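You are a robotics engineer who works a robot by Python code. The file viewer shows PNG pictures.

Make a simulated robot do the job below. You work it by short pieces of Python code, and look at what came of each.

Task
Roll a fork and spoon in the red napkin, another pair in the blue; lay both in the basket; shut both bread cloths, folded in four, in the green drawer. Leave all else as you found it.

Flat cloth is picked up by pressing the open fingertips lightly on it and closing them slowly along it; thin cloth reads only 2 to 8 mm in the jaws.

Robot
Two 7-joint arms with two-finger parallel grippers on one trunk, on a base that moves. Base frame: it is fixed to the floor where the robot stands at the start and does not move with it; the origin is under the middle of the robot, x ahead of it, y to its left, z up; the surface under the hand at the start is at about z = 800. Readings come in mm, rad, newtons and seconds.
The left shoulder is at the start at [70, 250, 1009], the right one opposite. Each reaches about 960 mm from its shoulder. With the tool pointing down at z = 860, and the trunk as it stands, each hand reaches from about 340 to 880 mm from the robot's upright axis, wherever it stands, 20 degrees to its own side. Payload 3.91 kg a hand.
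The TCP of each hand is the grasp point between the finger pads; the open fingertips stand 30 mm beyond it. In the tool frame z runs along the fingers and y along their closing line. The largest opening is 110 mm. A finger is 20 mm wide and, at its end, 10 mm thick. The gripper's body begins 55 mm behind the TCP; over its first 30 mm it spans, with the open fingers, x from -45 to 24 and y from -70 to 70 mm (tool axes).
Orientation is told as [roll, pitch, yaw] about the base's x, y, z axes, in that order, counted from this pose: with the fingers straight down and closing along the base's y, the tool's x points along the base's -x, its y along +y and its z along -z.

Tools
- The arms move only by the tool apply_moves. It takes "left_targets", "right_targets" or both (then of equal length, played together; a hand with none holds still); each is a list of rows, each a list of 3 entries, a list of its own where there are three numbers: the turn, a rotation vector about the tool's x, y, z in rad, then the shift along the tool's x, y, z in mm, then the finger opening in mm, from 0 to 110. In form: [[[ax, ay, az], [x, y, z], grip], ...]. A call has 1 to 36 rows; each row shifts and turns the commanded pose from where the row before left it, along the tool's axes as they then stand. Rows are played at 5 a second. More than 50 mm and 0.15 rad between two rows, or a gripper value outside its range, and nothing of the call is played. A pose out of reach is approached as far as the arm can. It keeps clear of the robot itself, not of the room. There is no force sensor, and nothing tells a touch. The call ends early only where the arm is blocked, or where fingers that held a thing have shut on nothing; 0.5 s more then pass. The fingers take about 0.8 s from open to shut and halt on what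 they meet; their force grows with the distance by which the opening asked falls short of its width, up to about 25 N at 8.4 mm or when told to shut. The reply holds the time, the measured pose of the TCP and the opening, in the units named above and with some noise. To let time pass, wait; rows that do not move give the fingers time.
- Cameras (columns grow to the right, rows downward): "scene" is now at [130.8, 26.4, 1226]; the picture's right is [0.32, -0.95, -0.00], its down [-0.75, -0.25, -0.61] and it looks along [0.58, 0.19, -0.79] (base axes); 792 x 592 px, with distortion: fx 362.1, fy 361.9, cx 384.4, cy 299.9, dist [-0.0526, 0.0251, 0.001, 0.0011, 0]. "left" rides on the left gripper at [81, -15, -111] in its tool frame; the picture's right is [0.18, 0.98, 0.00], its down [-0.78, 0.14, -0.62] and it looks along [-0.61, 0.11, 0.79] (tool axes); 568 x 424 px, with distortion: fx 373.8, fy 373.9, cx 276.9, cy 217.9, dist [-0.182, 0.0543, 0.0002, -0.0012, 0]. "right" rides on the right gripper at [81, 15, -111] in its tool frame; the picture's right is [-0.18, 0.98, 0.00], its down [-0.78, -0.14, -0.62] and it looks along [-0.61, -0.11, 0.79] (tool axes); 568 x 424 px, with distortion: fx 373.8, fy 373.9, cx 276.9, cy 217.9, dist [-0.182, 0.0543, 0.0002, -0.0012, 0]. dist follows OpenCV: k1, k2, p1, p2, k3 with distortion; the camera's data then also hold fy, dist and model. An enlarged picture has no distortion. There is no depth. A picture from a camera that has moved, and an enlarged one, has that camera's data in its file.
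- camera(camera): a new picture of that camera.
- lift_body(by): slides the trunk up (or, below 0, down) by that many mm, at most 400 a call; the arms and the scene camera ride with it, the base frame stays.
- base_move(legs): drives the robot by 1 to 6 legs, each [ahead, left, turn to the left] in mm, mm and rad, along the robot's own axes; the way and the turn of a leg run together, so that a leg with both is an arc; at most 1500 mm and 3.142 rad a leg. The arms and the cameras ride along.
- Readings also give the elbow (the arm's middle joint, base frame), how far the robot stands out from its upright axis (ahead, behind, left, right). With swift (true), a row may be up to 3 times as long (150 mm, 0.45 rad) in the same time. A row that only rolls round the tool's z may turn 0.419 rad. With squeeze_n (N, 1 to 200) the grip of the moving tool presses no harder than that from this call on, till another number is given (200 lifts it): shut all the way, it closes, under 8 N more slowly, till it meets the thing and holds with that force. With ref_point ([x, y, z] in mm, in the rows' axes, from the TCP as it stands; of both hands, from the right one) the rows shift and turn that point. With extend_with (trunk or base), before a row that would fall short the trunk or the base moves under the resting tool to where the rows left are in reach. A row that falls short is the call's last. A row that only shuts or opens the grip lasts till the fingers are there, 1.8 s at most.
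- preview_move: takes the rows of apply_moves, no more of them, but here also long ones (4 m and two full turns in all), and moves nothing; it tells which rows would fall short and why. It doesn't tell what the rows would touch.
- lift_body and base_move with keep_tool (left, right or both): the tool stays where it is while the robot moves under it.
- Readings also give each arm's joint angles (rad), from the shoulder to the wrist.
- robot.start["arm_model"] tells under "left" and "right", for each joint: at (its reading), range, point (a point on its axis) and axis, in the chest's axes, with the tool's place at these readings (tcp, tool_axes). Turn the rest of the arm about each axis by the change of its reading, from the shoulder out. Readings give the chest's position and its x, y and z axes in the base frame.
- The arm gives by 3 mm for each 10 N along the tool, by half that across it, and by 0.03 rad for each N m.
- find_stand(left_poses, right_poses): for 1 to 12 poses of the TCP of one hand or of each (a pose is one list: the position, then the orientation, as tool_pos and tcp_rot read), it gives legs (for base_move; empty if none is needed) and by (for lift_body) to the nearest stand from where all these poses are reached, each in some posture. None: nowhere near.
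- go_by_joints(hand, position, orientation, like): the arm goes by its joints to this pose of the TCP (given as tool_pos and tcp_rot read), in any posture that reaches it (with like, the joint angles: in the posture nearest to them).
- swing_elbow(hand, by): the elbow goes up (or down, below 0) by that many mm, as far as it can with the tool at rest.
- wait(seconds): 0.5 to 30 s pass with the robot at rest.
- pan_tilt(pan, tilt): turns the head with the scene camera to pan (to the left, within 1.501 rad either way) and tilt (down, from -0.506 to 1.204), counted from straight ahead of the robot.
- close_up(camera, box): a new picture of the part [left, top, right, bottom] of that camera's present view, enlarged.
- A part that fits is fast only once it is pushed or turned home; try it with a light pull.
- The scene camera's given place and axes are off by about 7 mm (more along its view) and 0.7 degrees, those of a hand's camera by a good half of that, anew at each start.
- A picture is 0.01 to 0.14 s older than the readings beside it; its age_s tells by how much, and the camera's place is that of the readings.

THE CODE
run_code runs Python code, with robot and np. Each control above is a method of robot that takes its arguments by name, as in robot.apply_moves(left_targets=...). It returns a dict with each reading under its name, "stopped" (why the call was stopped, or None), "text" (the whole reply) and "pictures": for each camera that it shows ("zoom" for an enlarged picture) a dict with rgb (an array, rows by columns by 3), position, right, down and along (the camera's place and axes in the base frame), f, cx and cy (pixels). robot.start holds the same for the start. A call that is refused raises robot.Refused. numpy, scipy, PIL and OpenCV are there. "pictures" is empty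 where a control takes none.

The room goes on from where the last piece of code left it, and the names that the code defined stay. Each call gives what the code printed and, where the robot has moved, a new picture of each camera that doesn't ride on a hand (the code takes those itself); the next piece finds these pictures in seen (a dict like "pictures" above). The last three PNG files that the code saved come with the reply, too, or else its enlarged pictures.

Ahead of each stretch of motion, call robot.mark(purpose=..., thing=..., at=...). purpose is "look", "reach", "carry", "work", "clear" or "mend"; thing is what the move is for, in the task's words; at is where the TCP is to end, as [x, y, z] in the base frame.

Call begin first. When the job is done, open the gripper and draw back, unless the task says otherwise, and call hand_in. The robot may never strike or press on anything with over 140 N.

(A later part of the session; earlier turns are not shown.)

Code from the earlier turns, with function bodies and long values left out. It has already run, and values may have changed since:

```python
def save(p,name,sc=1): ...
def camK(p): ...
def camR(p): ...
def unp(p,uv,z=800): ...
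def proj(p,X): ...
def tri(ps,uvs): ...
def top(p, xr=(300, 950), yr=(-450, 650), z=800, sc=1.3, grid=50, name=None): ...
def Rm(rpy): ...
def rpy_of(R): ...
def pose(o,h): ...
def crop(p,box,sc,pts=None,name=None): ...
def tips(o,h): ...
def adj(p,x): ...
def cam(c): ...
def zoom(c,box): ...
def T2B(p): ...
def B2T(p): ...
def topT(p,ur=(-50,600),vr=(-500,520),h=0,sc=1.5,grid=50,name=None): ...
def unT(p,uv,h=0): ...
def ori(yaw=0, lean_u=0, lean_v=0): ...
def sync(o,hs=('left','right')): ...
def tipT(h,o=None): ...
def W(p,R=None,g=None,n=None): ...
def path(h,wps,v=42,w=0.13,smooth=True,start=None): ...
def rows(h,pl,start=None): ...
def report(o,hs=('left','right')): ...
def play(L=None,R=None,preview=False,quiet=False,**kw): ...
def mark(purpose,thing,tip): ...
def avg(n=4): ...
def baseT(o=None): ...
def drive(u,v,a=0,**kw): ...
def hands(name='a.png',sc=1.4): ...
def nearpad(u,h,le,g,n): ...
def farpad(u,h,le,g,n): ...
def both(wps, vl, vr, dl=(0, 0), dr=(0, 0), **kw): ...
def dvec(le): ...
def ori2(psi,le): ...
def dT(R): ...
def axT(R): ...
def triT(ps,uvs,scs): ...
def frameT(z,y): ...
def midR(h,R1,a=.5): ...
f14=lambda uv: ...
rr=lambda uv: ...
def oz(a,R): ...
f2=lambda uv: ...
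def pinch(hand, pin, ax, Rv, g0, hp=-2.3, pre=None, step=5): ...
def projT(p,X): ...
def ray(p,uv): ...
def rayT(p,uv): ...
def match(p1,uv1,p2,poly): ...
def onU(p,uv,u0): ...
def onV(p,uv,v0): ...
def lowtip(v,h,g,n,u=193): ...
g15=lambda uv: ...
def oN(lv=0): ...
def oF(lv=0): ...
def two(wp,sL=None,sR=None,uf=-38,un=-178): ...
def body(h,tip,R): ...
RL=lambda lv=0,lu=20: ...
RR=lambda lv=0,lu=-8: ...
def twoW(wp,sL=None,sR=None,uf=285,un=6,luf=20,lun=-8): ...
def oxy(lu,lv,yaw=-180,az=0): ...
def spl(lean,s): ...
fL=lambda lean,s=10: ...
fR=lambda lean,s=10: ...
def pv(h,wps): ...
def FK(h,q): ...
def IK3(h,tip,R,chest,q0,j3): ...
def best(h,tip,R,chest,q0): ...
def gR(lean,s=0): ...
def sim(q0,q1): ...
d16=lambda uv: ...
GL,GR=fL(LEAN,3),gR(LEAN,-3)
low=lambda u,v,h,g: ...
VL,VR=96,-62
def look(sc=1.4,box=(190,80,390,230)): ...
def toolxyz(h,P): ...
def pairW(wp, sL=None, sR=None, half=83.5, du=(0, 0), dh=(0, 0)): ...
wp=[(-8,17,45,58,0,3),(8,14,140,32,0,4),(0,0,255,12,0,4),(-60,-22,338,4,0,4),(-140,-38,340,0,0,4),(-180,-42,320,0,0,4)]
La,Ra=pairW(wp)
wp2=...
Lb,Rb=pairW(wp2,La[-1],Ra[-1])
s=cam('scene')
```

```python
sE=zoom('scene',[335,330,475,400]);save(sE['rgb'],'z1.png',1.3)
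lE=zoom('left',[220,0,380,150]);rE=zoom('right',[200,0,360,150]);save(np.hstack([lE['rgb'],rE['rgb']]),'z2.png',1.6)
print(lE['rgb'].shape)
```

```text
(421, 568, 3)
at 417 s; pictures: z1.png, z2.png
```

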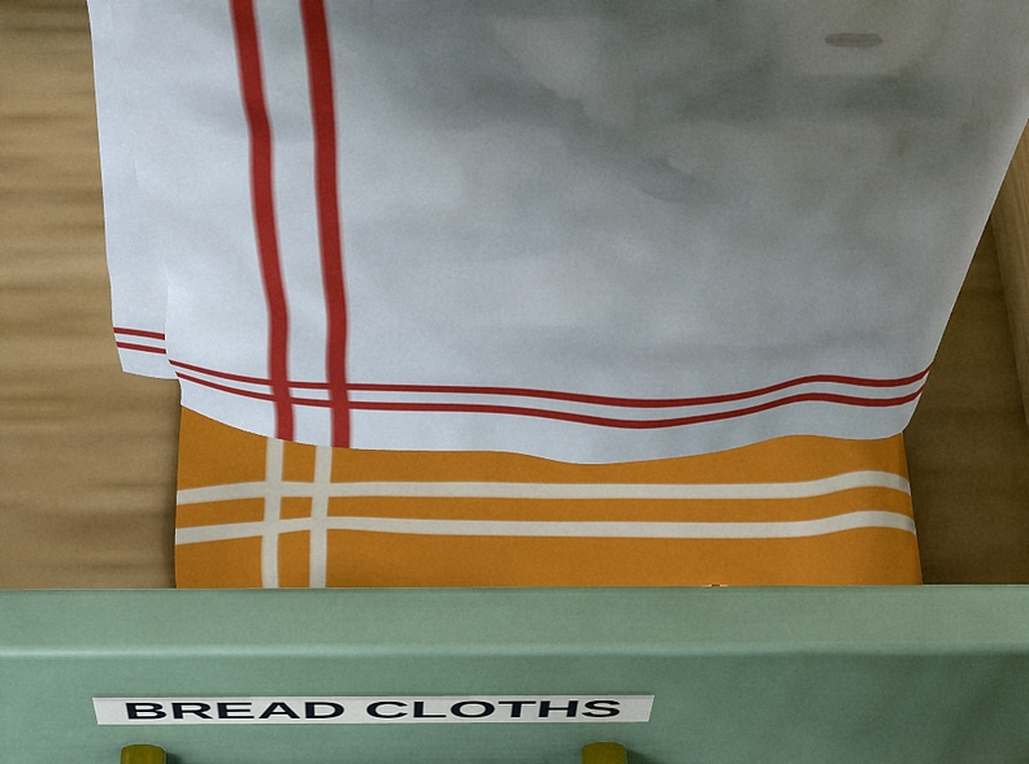

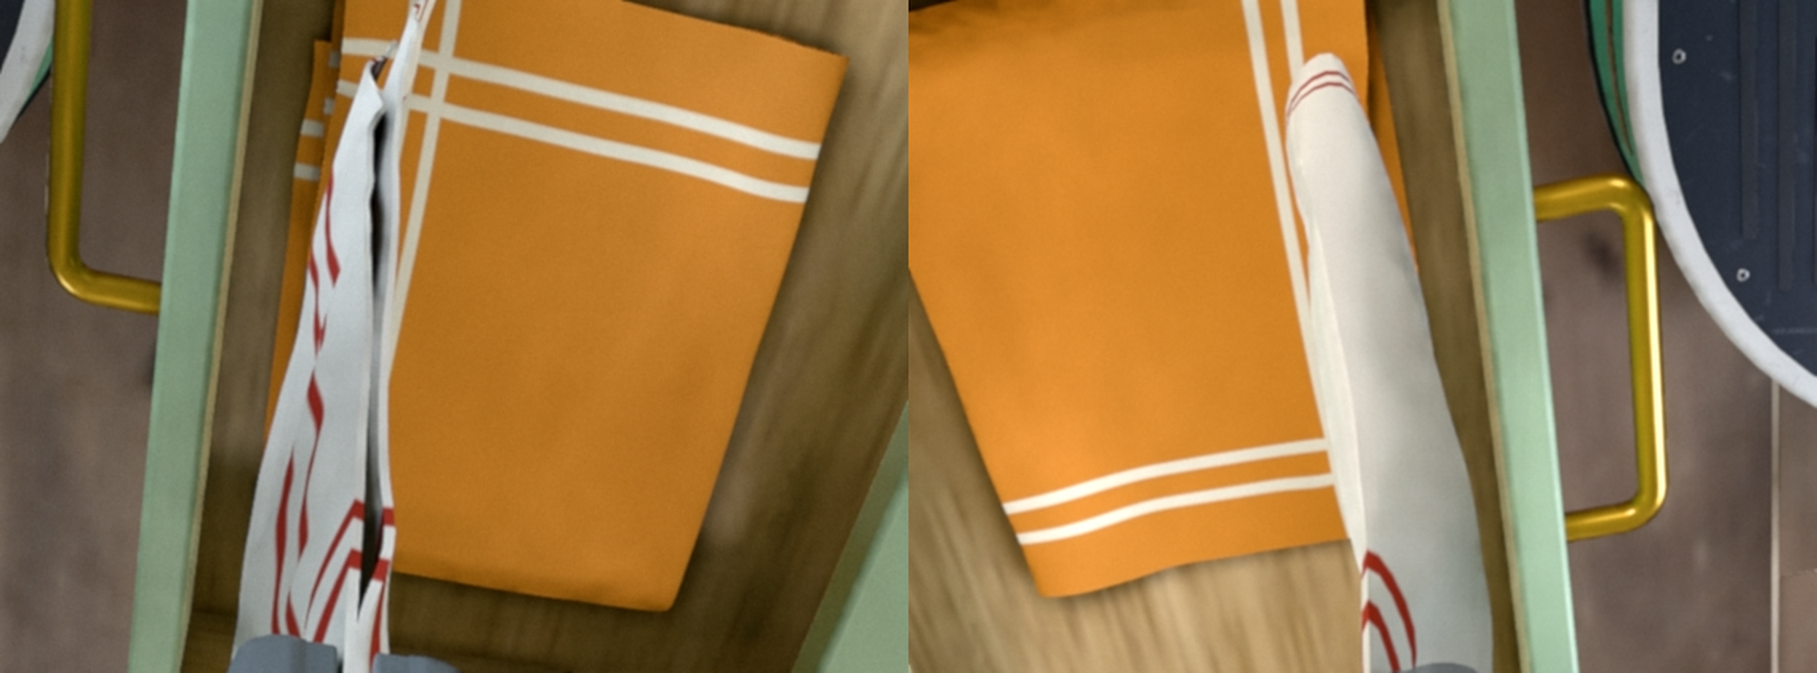

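```python
print('BR',triT([sE,rE],[(903,430),(1325-908.8,55)],[1.3,1.6]))
print('BL',triT([sE,lE],[(181,405),(392,45)],[1.3,1.6]))
print('orange cross',triT([sE,lE],[(323,489),(437,107)],[1.3,1.6]))
print('orange corner LR',triT([lE,rE],[(848,58),(1045-908.8,596)],[1.6,1.6]),triT([lE,rE],[(818,152),(1018-908.8,539)],[1.6,1.6]))
d13=lambda uv:(np.array(uv)+.5)/1.3-.5
for uv in ((181,405),(340,448),(590,463),(903,430),(122,373)): print(onU(sE,d13(uv),-187))
for uv in ((262,0),(190,600)): print('front in top L',unT(lE,d16(uv),-36))
for uv in ((1440-908.8,0),(1512-908.8,600)): print('front in top R',unT(rE,d16(uv),-36))
print('orange front',unT(lE,d16((315,41)),-110),unT(lE,d16((345,5)),-102),unT(lE,d16((668,610)),-102))
print('handle',triT([lE,rE],[(70,275),(1638-908.8,195)],[1.6,1.6]))
```

```text
BR (array([-175.5, -131.8,  -21.9]), array([2.1, 2.1]))
BL (array([-170.4,   47.5,  -19.4]), array([2., 2.]))
orange cross (array([-146.2,   14.2, -118.8]), array([0.6, 0.6]))
orange corner LR (array([ -20.2,   53.7, -106.6]), array([1.7, 1.7])) (array([ -19.4,   26.2, -103.3]), array([0.8, 0.8]))
[-187.    46.9   10.4]
[-187.     8.8  -12.1]
[-187.   -53.6  -20.2]
[-187.  -128.9   -2.2]
[-187.    59.9   26.5]
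front in top L [-206.36977045   47.19244133  -36.        ]
front in top L [-206.3567816  -139.93892093  -36.        ]
front in top R [-207.61087855 -134.9033385   -36.        ]
front in top R [-206.68018423   52.28090186  -36.        ]
orange front [-189.78307224   27.05303752 -110.        ] [-182.08169391   39.90862196 -102.        ] [ -15.3005427  -145.39877896 -102.        ]
handle (array([-265.1,  -56.4,  -98.1]), array([2.3, 2.3]))
at 417 s; pictures: none, as the robot has not moved
```

```python
VC=-43
wp2=[(-190,VC,270,0,0,3),(-190,VC,232,0,0,3),(-172,VC,214,-2,0,2),(-135,VC,188,-5,0,3),(-70,VC,125,-6,0,5),(-4,VC,48,-2,0,6)]
Lb,Rb=pairW(wp2,half=85.5)
play(Lb,Rb,preview=True)
mark('work','white bread cloth',[-4,VC,48])
o=play(Lb,Rb)
s=cam('scene');sF=zoom('scene',[280,250,520,420]);save(sF['rgb'],'z1.png',1.5)
l,r=hands('a.png')
```

```text
22 rows {'left': (np.float64(18.8), np.float64(0.017)), 'right': (np.float64(18.8), np.float64(0.017))} every row is in reach
left tip [-4.6 41.8 48.9] err [-0.6 -0.7  0.9] rerr [ 0.003 -0.003 -0.004] w 2.6 q [1.43, 0.36, -1.62, 1.5, 1.49, -1.43, -0.43]
right tip [  -5.7 -128.4   48.6] err [-1.7  0.1  0.6] rerr [0.008 0.003 0.   ] w 2.6 q [1.43, 0.59, -1.62, 1.61, 1.5, -1.41, -0.55]
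t 422.2 stopped None
at 422 s; pictures: scene, z1.png, a.png
```

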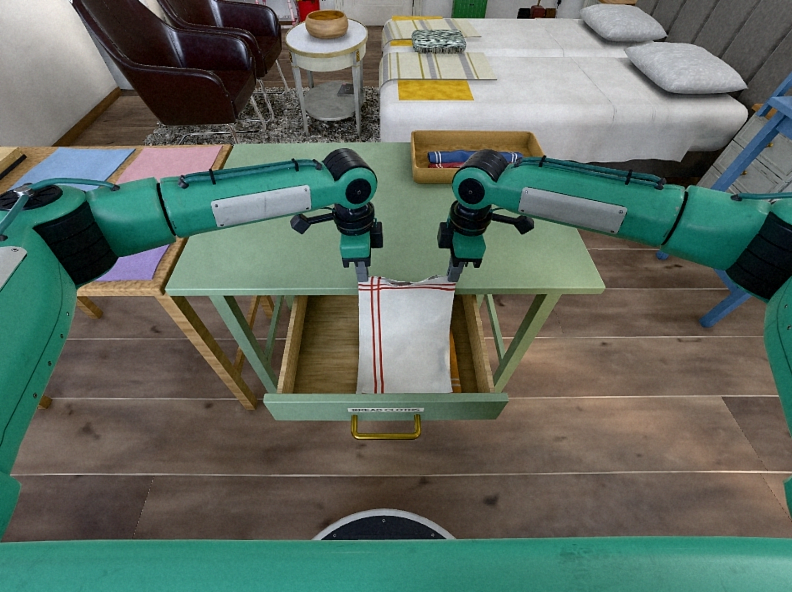

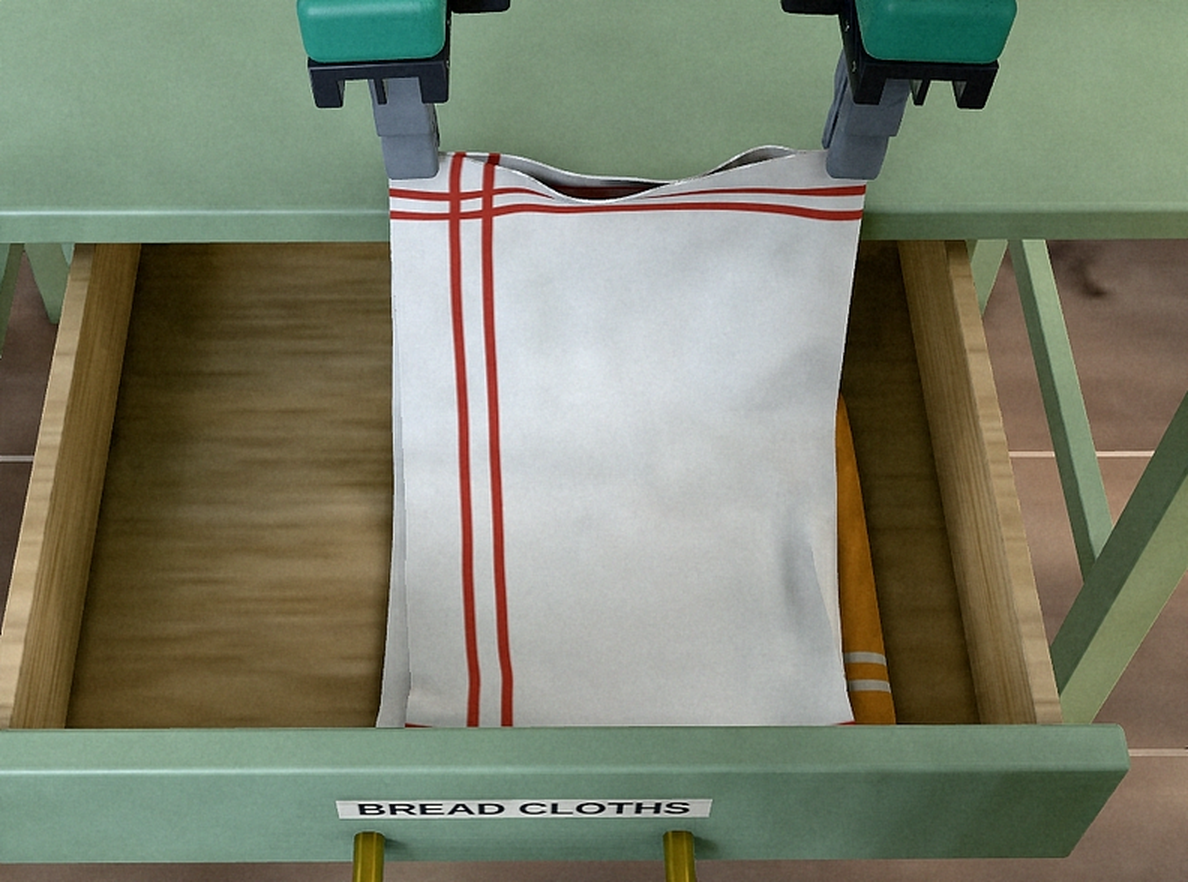

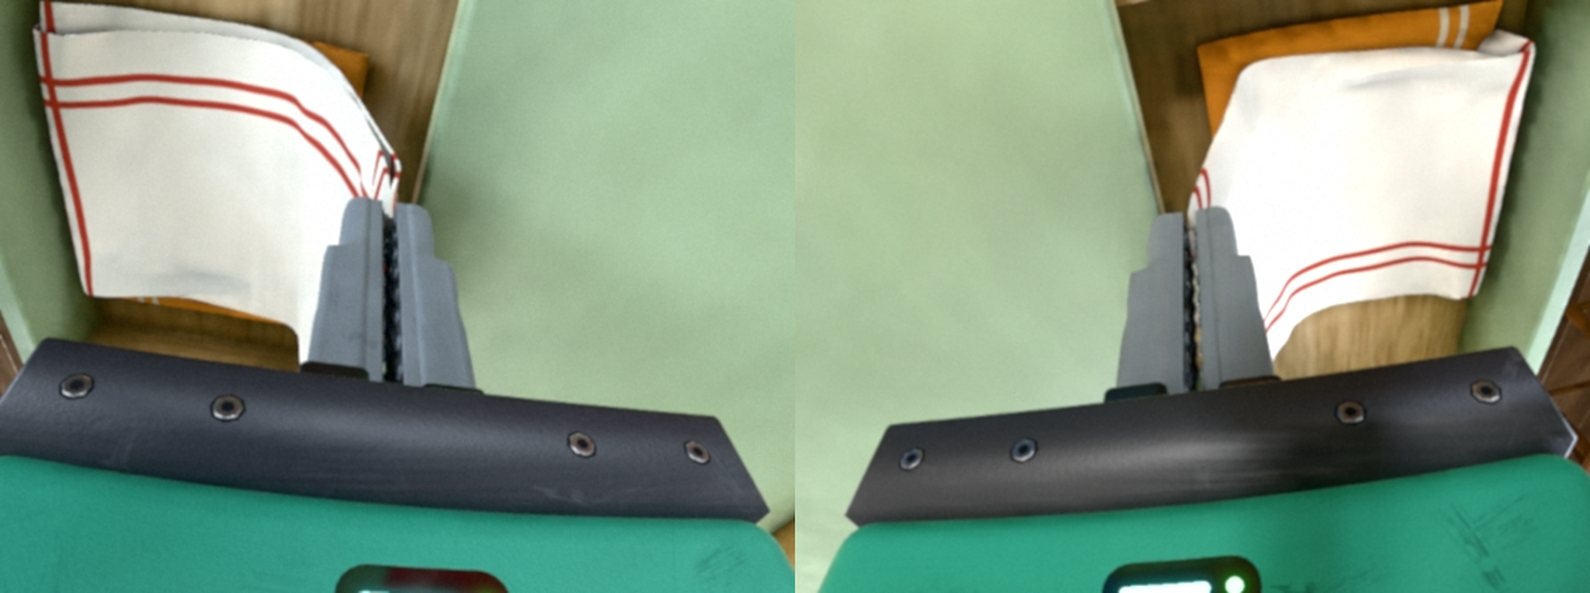

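```python
lF=zoom('left',[0,0,160,120]);rF=zoom('right',[420,0,568,110]);save(np.hstack([lF['rgb'],rF['rgb']]),'z2.png',1.5)
lG=zoom('left',[20,140,180,260]);rG=zoom('right',[400,130,560,250]);save(np.hstack([lG['rgb'],rG['rgb']]),'z3.png',1.5)
print(triT([l,r],[(52,103),(1483-795,249)],[1.4,1.4]),triT([l,r],[(48,81),(1478-795,266)],[1.4,1.4]))
print(B2T(l['position']),B2T(r['position']))
```

```text
(array([-191.6,    7.3,  -85.3]), array([0.4, 0.4])) (array([-190. ,   20.6,  -83.7]), array([0.7, 0.7]))
[-12.61523551 126.07310972 181.76530275] [ -12.29455368 -218.64197512  182.784811  ]
at 422 s; pictures: z2.png, z3.png
```

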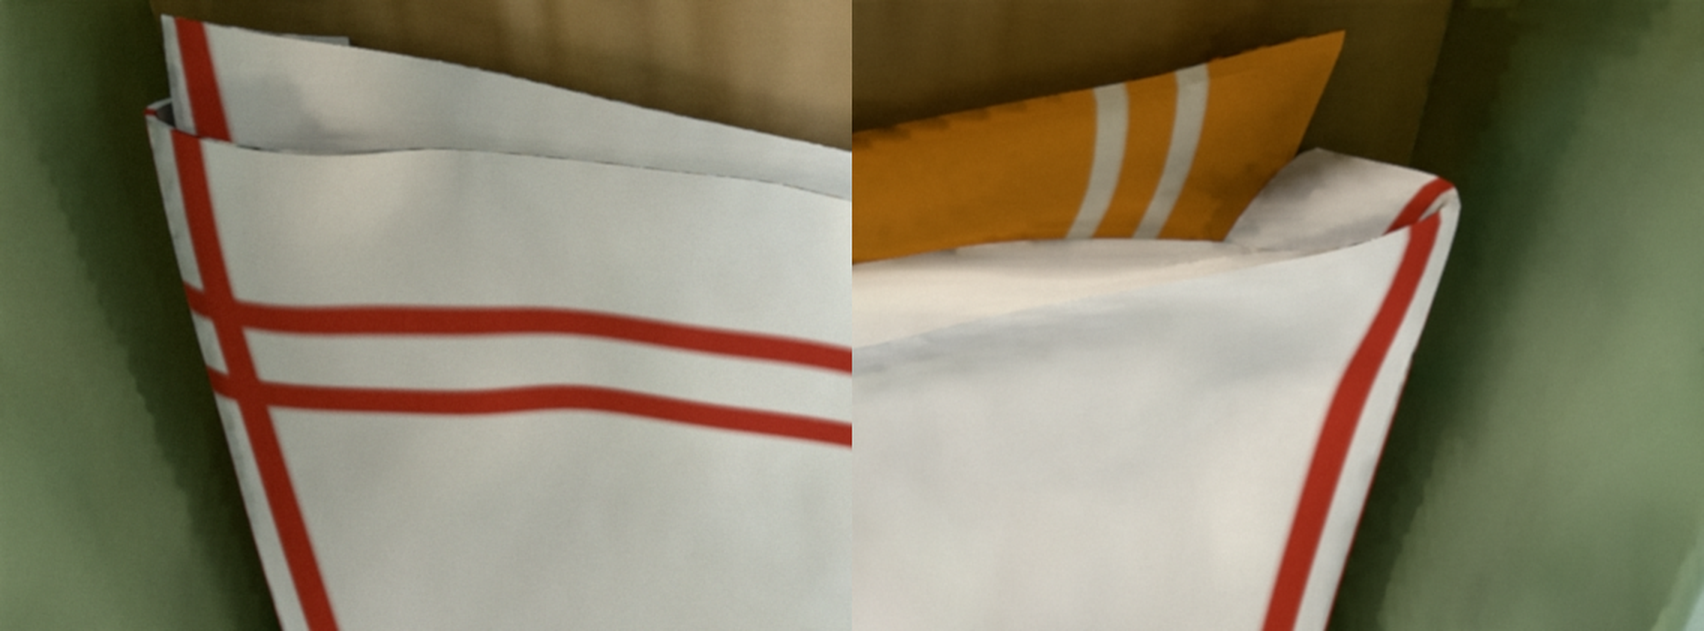

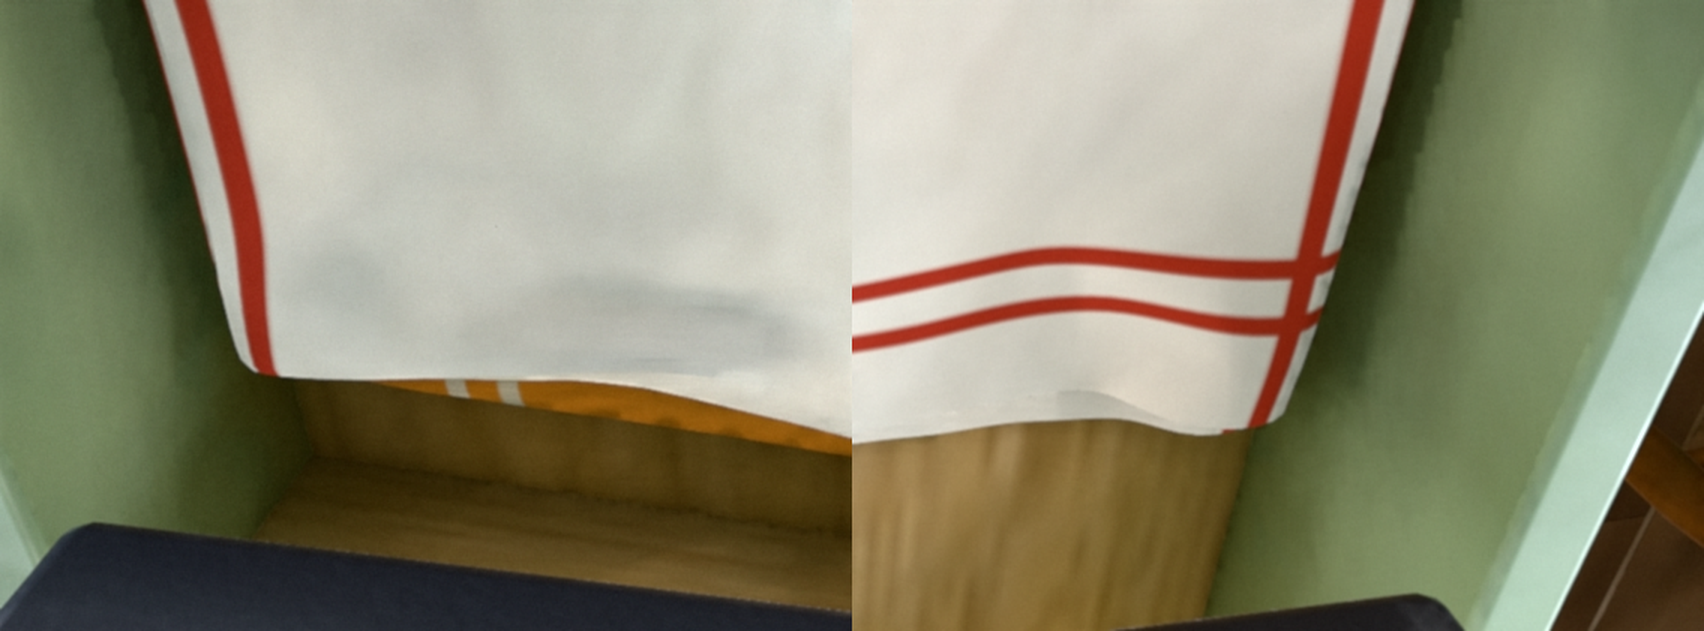

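```python
print(unT(rF,g15((1318-852,150)),-106),unT(rF,g15((1225-852,240)),-100),unT(lF,g15((348,38)),-110),unT(lF,g15((163,16)),-95))
print(unT(rF,g15((1345-852,31)),-105))
```

```text
[-189.03407943 -131.55135988 -106.        ] [-173.88976022 -122.87128837 -100.        ] [-174.83968135   57.62254682 -110.        ] [-194.19254258   59.0225763   -95.        ]
[-188.26899346 -147.7696283  -105.        ]
at 422 s; pictures: none, as the robot has not moved
```

```python
wp3=[(-45,VC,100,-4,0,3),(-88,VC,162,-6,0,4),(-112,VC,198,-6,0,3)]
Lc,Rc=pairW(wp3,half=85.5)
mark('mend','white bread cloth',[-112,VC,198])
o=play(Lc,Rc)
lF=zoom('left',[100,0,340,180]);rF=zoom('right',[230,0,470,180]);save(np.hstack([lF['rgb'],rF['rgb']]),'z2.png',1.5)
sF=zoom('scene',[320,300,490,420]);save(sF['rgb'],'z1.png',1.2)
```

```text
left tip [-112.5   42.   198.9] err [-0.5 -0.5  0.9] rerr [0.    0.    0.001] w 2.6 q [1.61, 0.45, -1.49, 1.84, 1.74, -1.62, -0.16]
right tip [-112.6 -129.1  198.9] err [-0.6 -0.6  0.9] rerr [ 0.006 -0.    -0.002] w 2.6 q [1.62, 0.7, -1.51, 1.95, 1.76, -1.62, -0.31]
t 424.8 stopped None
at 425 s; pictures: scene, z2.png, z1.png
```

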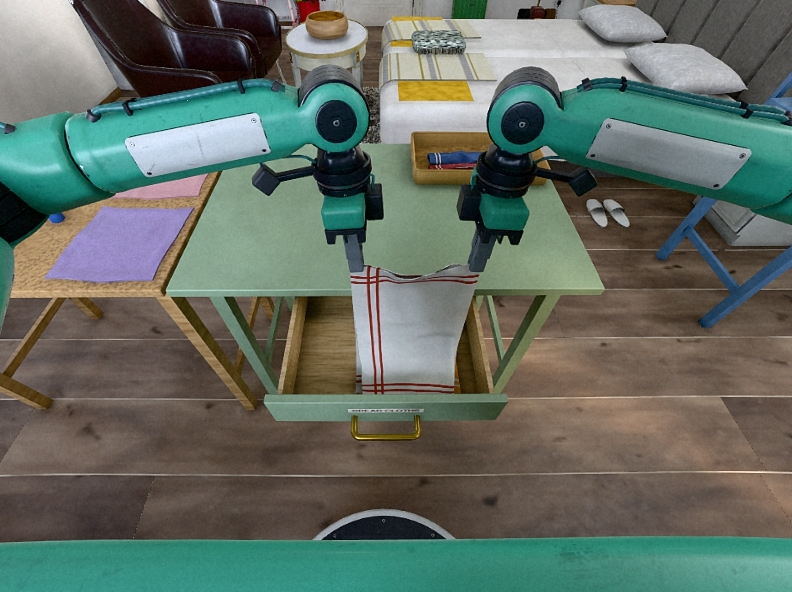

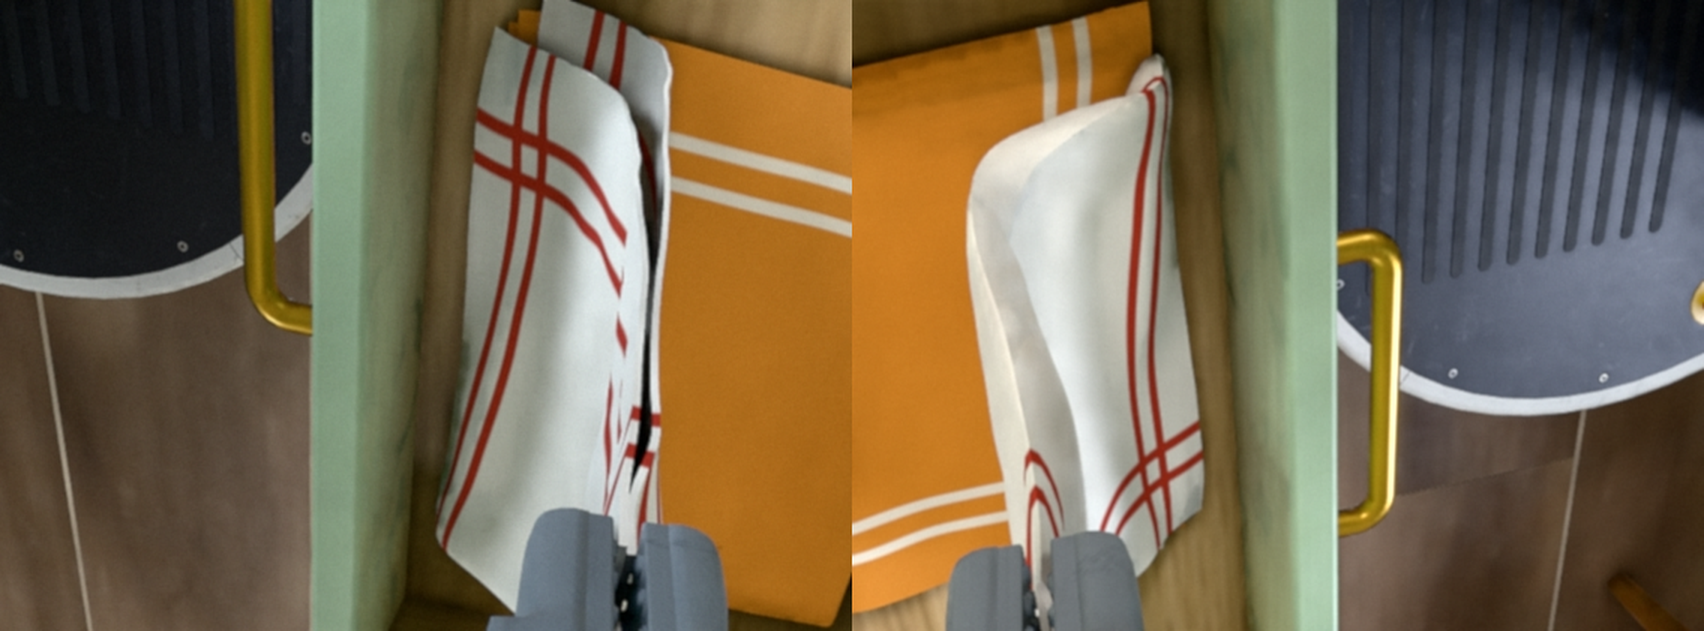

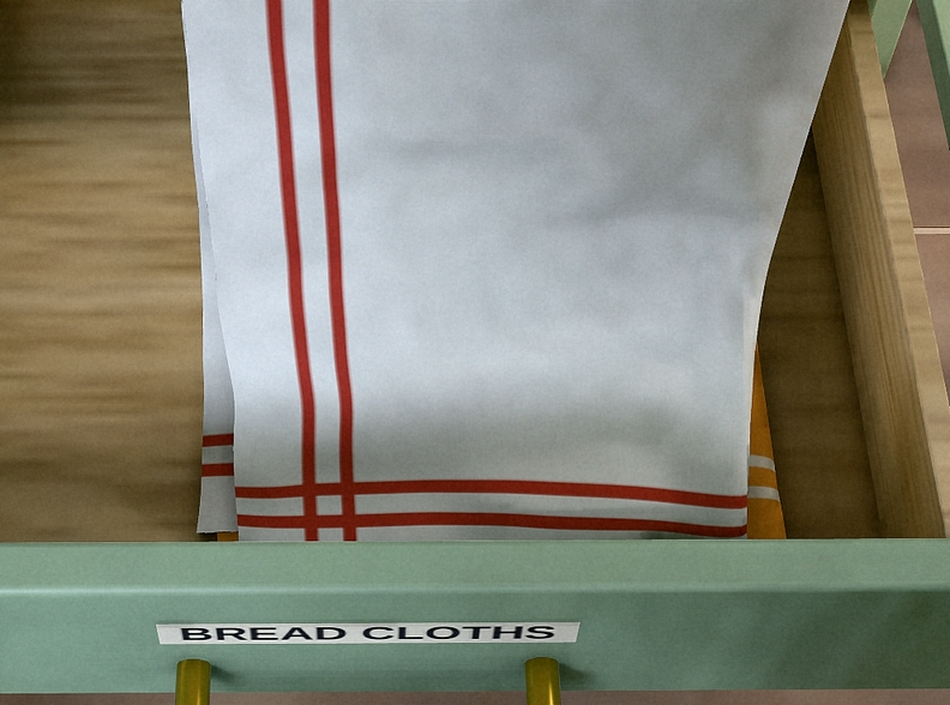

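```python
Ld,Rd=pairW([(-92,VC,200,-6,0,3)],half=85.5,dh=(0,8),du=(0,3))
mark('mend','white bread cloth',[-90,VC,204])
o=play(Ld,Rd)
lF=zoom('left',[100,0,340,180]);rF=zoom('right',[230,0,470,180]);save(np.hstack([lF['rgb'],rF['rgb']]),'z2.png',1.5)
sF=zoom('scene',[320,300,490,420]);save(sF['rgb'],'z1.png',1.2)
```

```text
left tip [-92.   41.5 200.7] err [ 0.  -1.   0.7] rerr [ 0.001 -0.001  0.001] w 2.6 q [1.61, 0.43, -1.49, 1.77, 1.73, -1.63, -0.22]
right tip [ -88.8 -129.1  208.4] err [ 0.2 -0.6  0.4] rerr [0.004 0.001 0.001] w 2.6 q [1.63, 0.68, -1.5, 1.87, 1.76, -1.65, -0.36]
t 426.4 stopped None
at 427 s; pictures: scene, z2.png, z1.png
```

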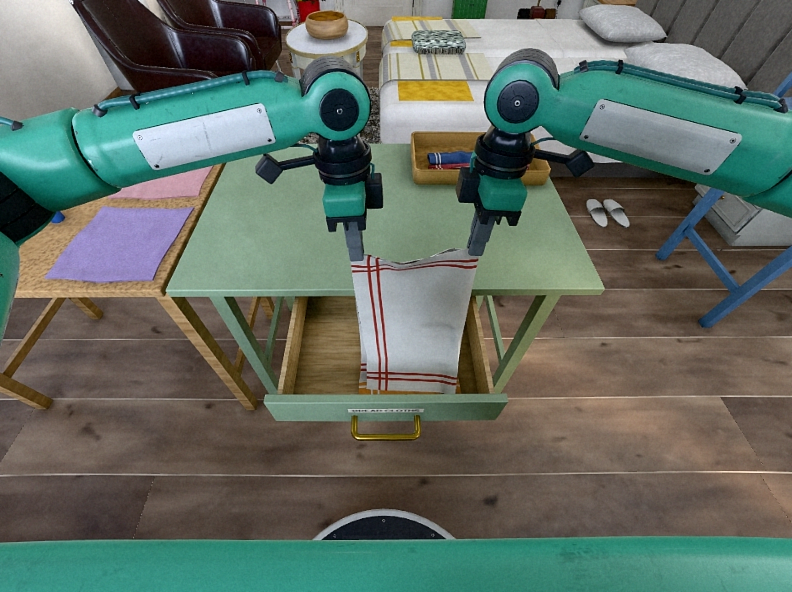

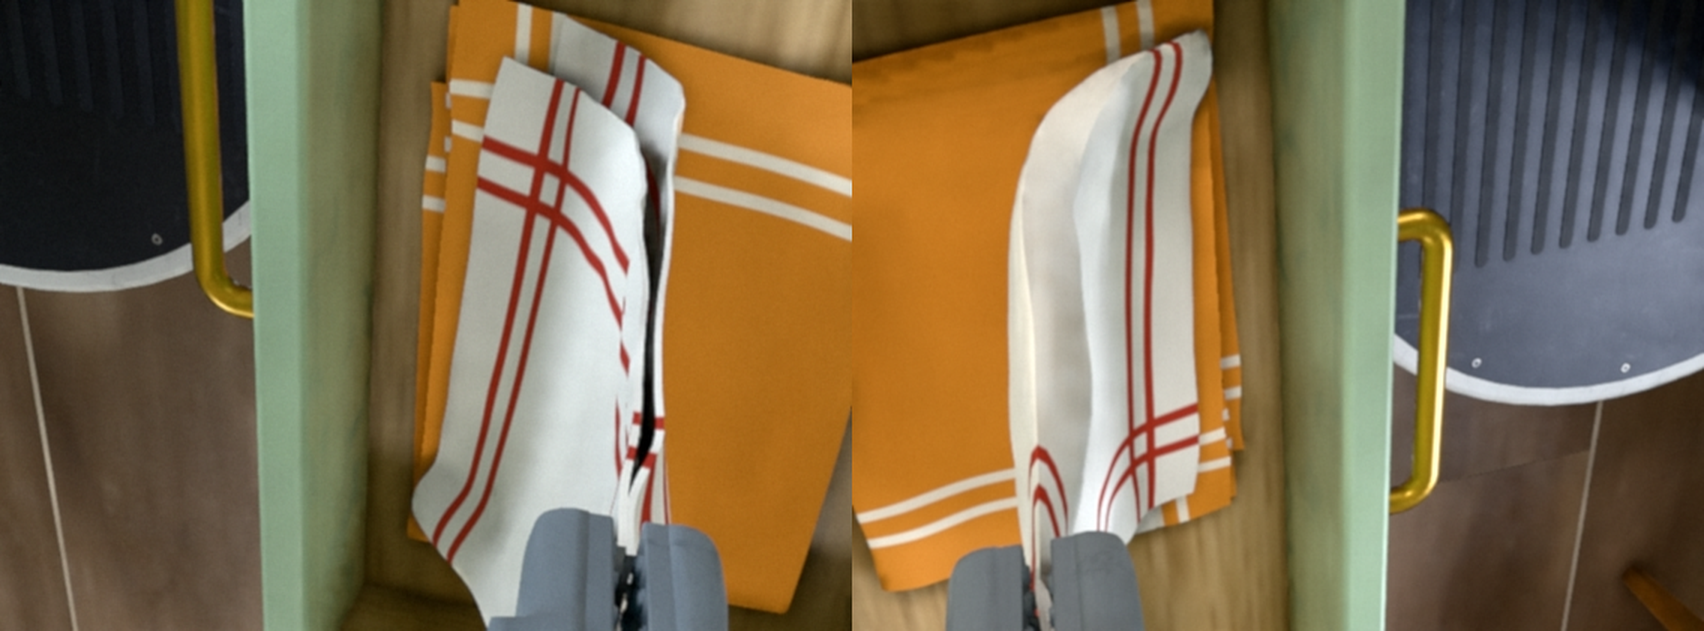

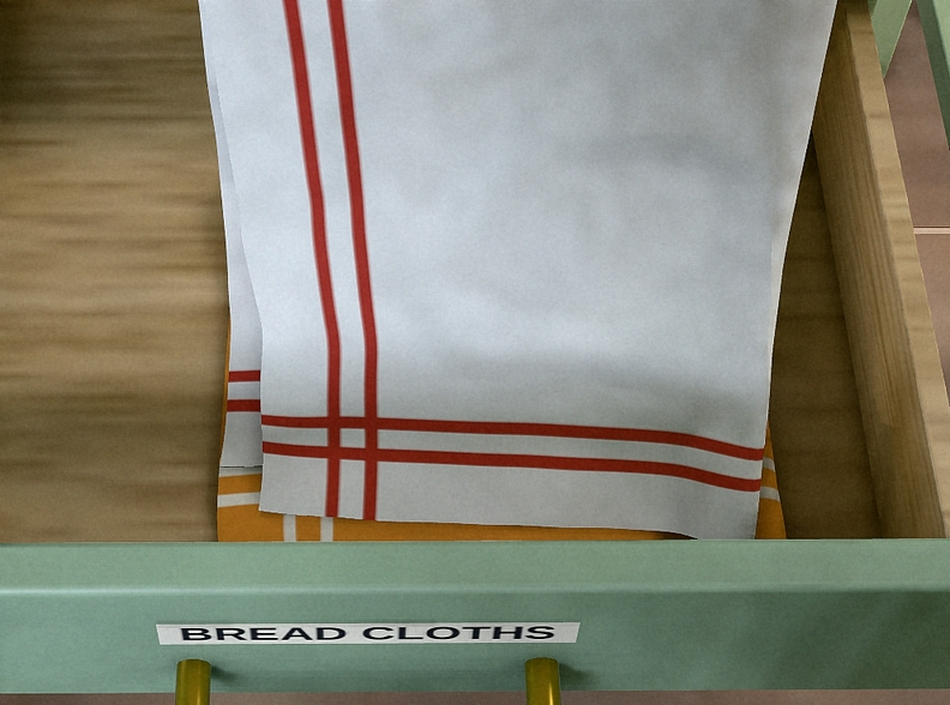

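```python
Le,Re=pairW([(-76,VC-3,170,-5,0,2),(-42,VC-4,110,-4,0,4),(-3,VC-4,46,-2,0,5)],half=85.5)
mark('work','white bread cloth',[-3,VC-4,46])
o=play(Le,Re)
sF=zoom('scene',[280,250,520,420]);save(sF['rgb'],'z1.png',1.3)
l,r=hands('a.png')
```

```text
left tip [-3.2 37.9 47.2] err [-0.2 -0.6  1.2] rerr [-0.001 -0.004 -0.004] w 2.6 q [1.43, 0.35, -1.63, 1.49, 1.5, -1.42, -0.43]
right tip [  -3.4 -132.2   46.1] err [-0.4  0.3  0.1] rerr [0.004 0.    0.002] w 2.6 q [1.42, 0.59, -1.62, 1.6, 1.5, -1.42, -0.56]
t 429.7 stopped None
at 430 s; pictures: scene, z1.png, a.png
```

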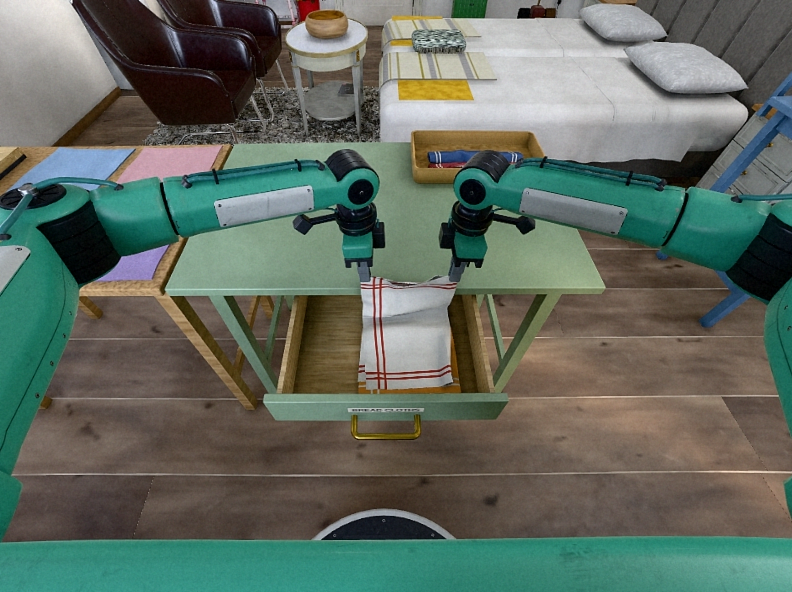

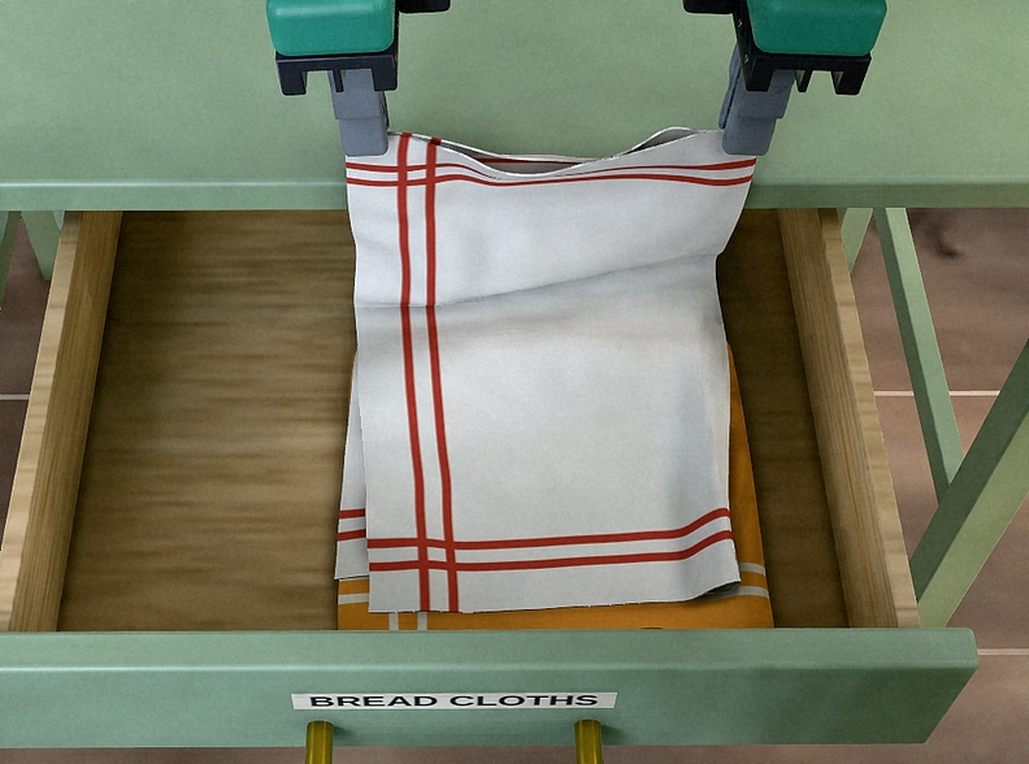

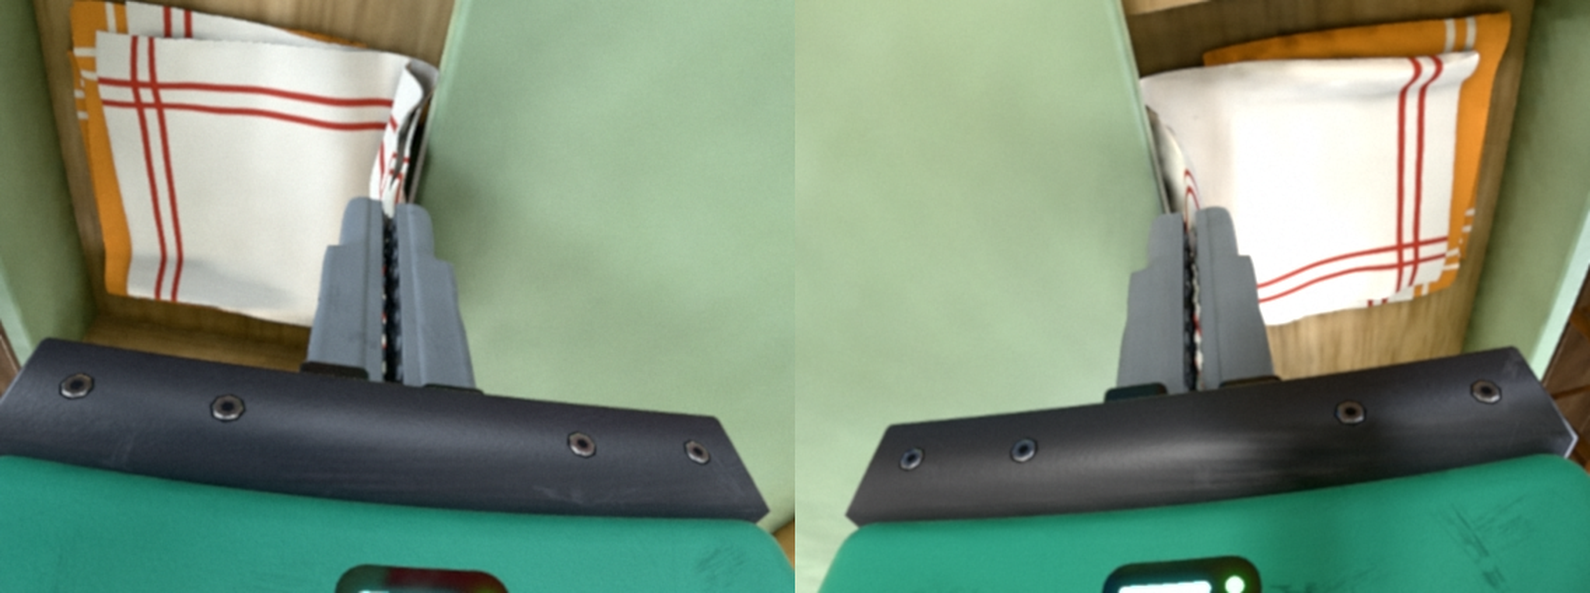

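```python
print('inner L',triT([l,r],[(96,33),(1438-795,283)],[1.4,1.4]))
print('outer L',triT([l,r],[(126,3),(1412-795,299)],[1.4,1.4]))
print('cross',triT([l,r],[(157,105),(1402-795,247)],[1.4,1.4]))
print('fold corner',triT([l,r],[(128,294),(1478-795,54)],[1.4,1.4]))
print('s2 right',triT([l,r],[(175,301),(1414-795,59)],[1.4,1.4]))
print('loop L',unT(l,f14((408,62)),-95),unT(l,f14((436,72)),-85),'loop R',unT(r,f14((1145-795,76)),-85))
```

```text
inner L (array([-166.7,   39.8, -102.5]), array([0., 0.]))
outer L (array([-150. ,   56.2, -107.2]), array([0.2, 0.2]))
cross (array([-135.3,    2. , -104. ]), array([0.3, 0.3]))
fold corner (array([-162.2, -131.7,  -85.6]), array([0.1, 0.1]))
s2 right (array([-127.6, -132.5,  -87.2]), array([0.5, 0.5]))
loop L [  1.805712    50.34259598 -95.        ] [ 15.87128089  50.77678021 -85.        ] loop R [  11.75440592 -146.78883079  -85.        ]
at 430 s; pictures: none, as the robot has not moved
```

```python
wp4=[(-30,-46,37,3,0,2),(-70,-45,21,7,0,2),(-105,-45,-7,10,0,2),(-130,-44,-42,11,0,2),(-142,-44,-70,11,0,2),(-146,-44,-86,10,0,2)]
Lf=path('left',[W([u,v+86,h],fL(le,3),g,n) for u,v,h,le,g,n in wp4])
Rf=path('right',[W([u,v-86,h+7*i/5],gR(le,-3),g,n) for i,(u,v,h,le,g,n) in enumerate(wp4)])
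play(Lf,Rf,preview=True)
print(body('left',[-146,42,-86],fL(10,3)),body('right',[-146,-130,-79],gR(10,-3)))
mark('work','white bread cloth',[-146,-44,-86])
o=play(Lf,Rf)
sF=zoom('scene',[280,250,520,420]);save(sF['rgb'],'z1.png',1.3)
l,r=hands('a.png')
```

```text
12 rows {'left': (np.float64(23.6), np.float64(0.044)), 'right': (np.float64(23.2), np.float64(0.044))} every row is in reach
{'lens': [-184.0, 130.0, 46.0], 'rail+24+70': [-92.0, 70.0, 9.0], 'rail+24-70': [-229.0, 70.0, -16.0], 'rail-24+70': [-92.0, 22.0, 11.0], 'rail-24-70': [-230.0, 22.0, -13.0], 'box': [-161.0, -1.0, 0.0]} {'lens': [-184.0, -218.0, 53.0], 'rail+24+70': [-229.0, -158.0, -9.0], 'rail+24-70': [-92.0, -158.0, 16.0], 'rail-24+70': [-230.0, -110.0, -6.0], 'rail-24-70': [-92.0, -110.0, 18.0], 'box': [-161.0, -87.0, 7.0]}
left tip [-146.1   41.   -85.1] err [-0.1 -1.   0.9] rerr [ 0.001 -0.001 -0.003] w 2.6 q [1.24, 0.43, -1.85, 1.91, 0.94, -1.25, 0.07]
right tip [-147.4 -128.5  -79. ] err [-1.4  1.5 -0. ] rerr [ 0.007  0.005 -0.003] w 2.6 q [1.2, 0.71, -1.81, 2.04, 0.91, -1.21, -0.09]
t 432.9 stopped None
at 433 s; pictures: scene, z1.png, a.png
```

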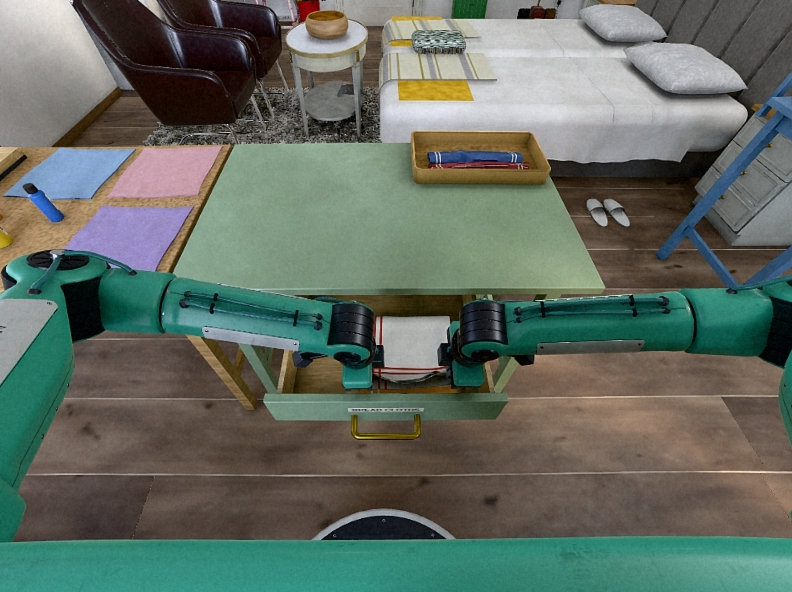

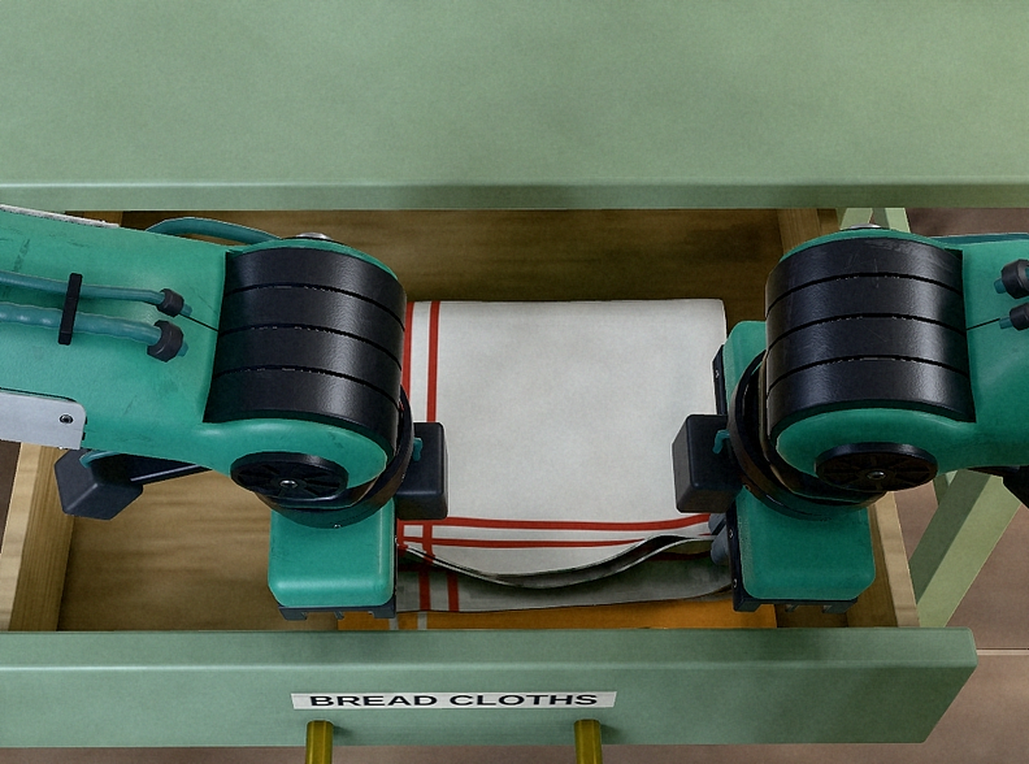

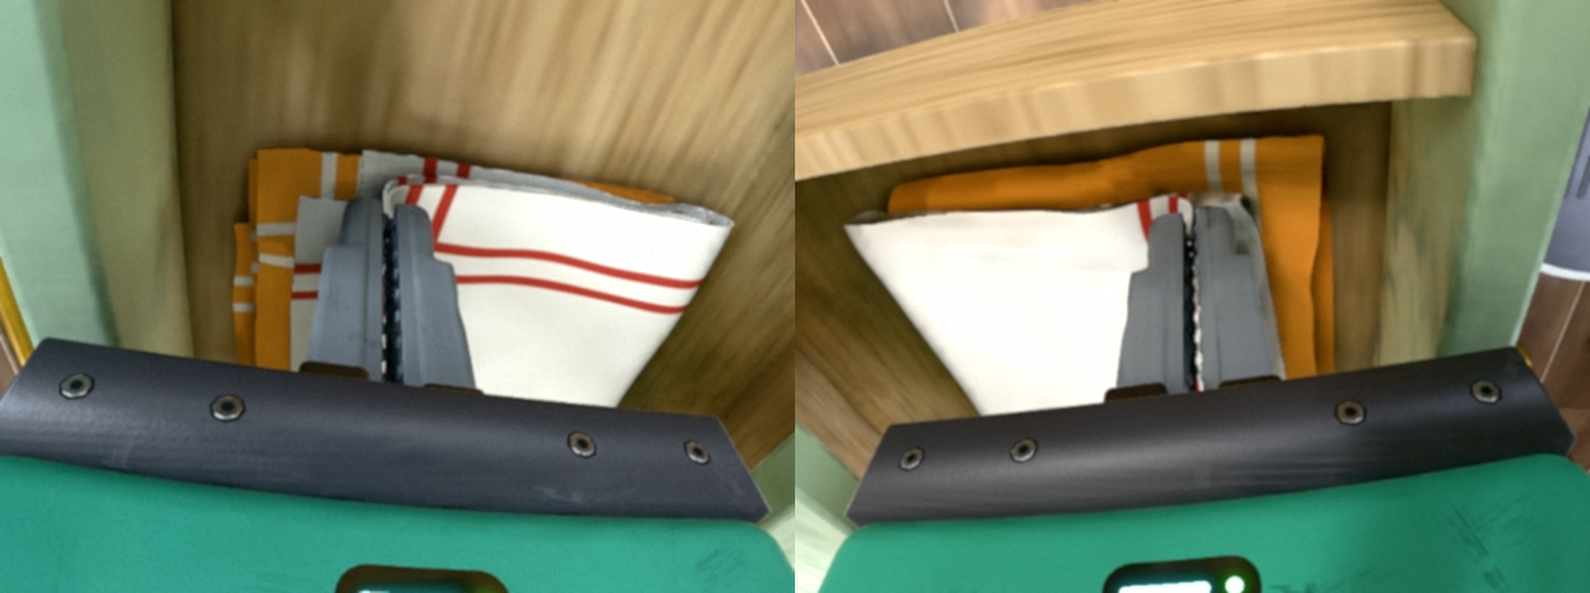

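```python
Lg=path('left',[W([-148,42,-84],fL(10,3),18,2),W([-150,42,-76],None,30,2),W([-156,40,-40],None,32,2),W([-185,30,15],fL(16,1),32,3)])
Rg=path('right',[W([-148,-130,-77],gR(10,-3),18,2),W([-150,-130,-69],None,30,2),W([-156,-132,-33],None,32,2),W([-160,-165,40],gR(12,-3),45,3)])
play(Lg,Rg,preview=True)
mark('clear','white bread cloth',[-185,30,15])
o=play(Lg,Rg)
sF=zoom('scene',[280,250,520,460]);save(sF['rgb'],'z1.png',1.3)
l,r=hands('a.png')
```

```text
9 rows {'left': (np.float64(23.2), np.float64(0.037)), 'right': (np.float64(31.1), np.float64(0.012))} every row is in reach
left tip [-185.    29.7   16. ] err [-0.  -0.3  1. ] rerr [-0.004 -0.    -0.004] w 30.4 q [1.37, 0.39, -1.8, 2.16, 0.96, -1.48, 0.27]
right tip [-160.3 -164.6   40.5] err [-0.3  0.4  0.5] rerr [ 0.008  0.003 -0.003] w 45.4 q [1.39, 0.88, -1.72, 2.27, 1.09, -1.34, -0.11]
t 435.1 stopped None
at 435 s; pictures: scene, z1.png, a.png
```

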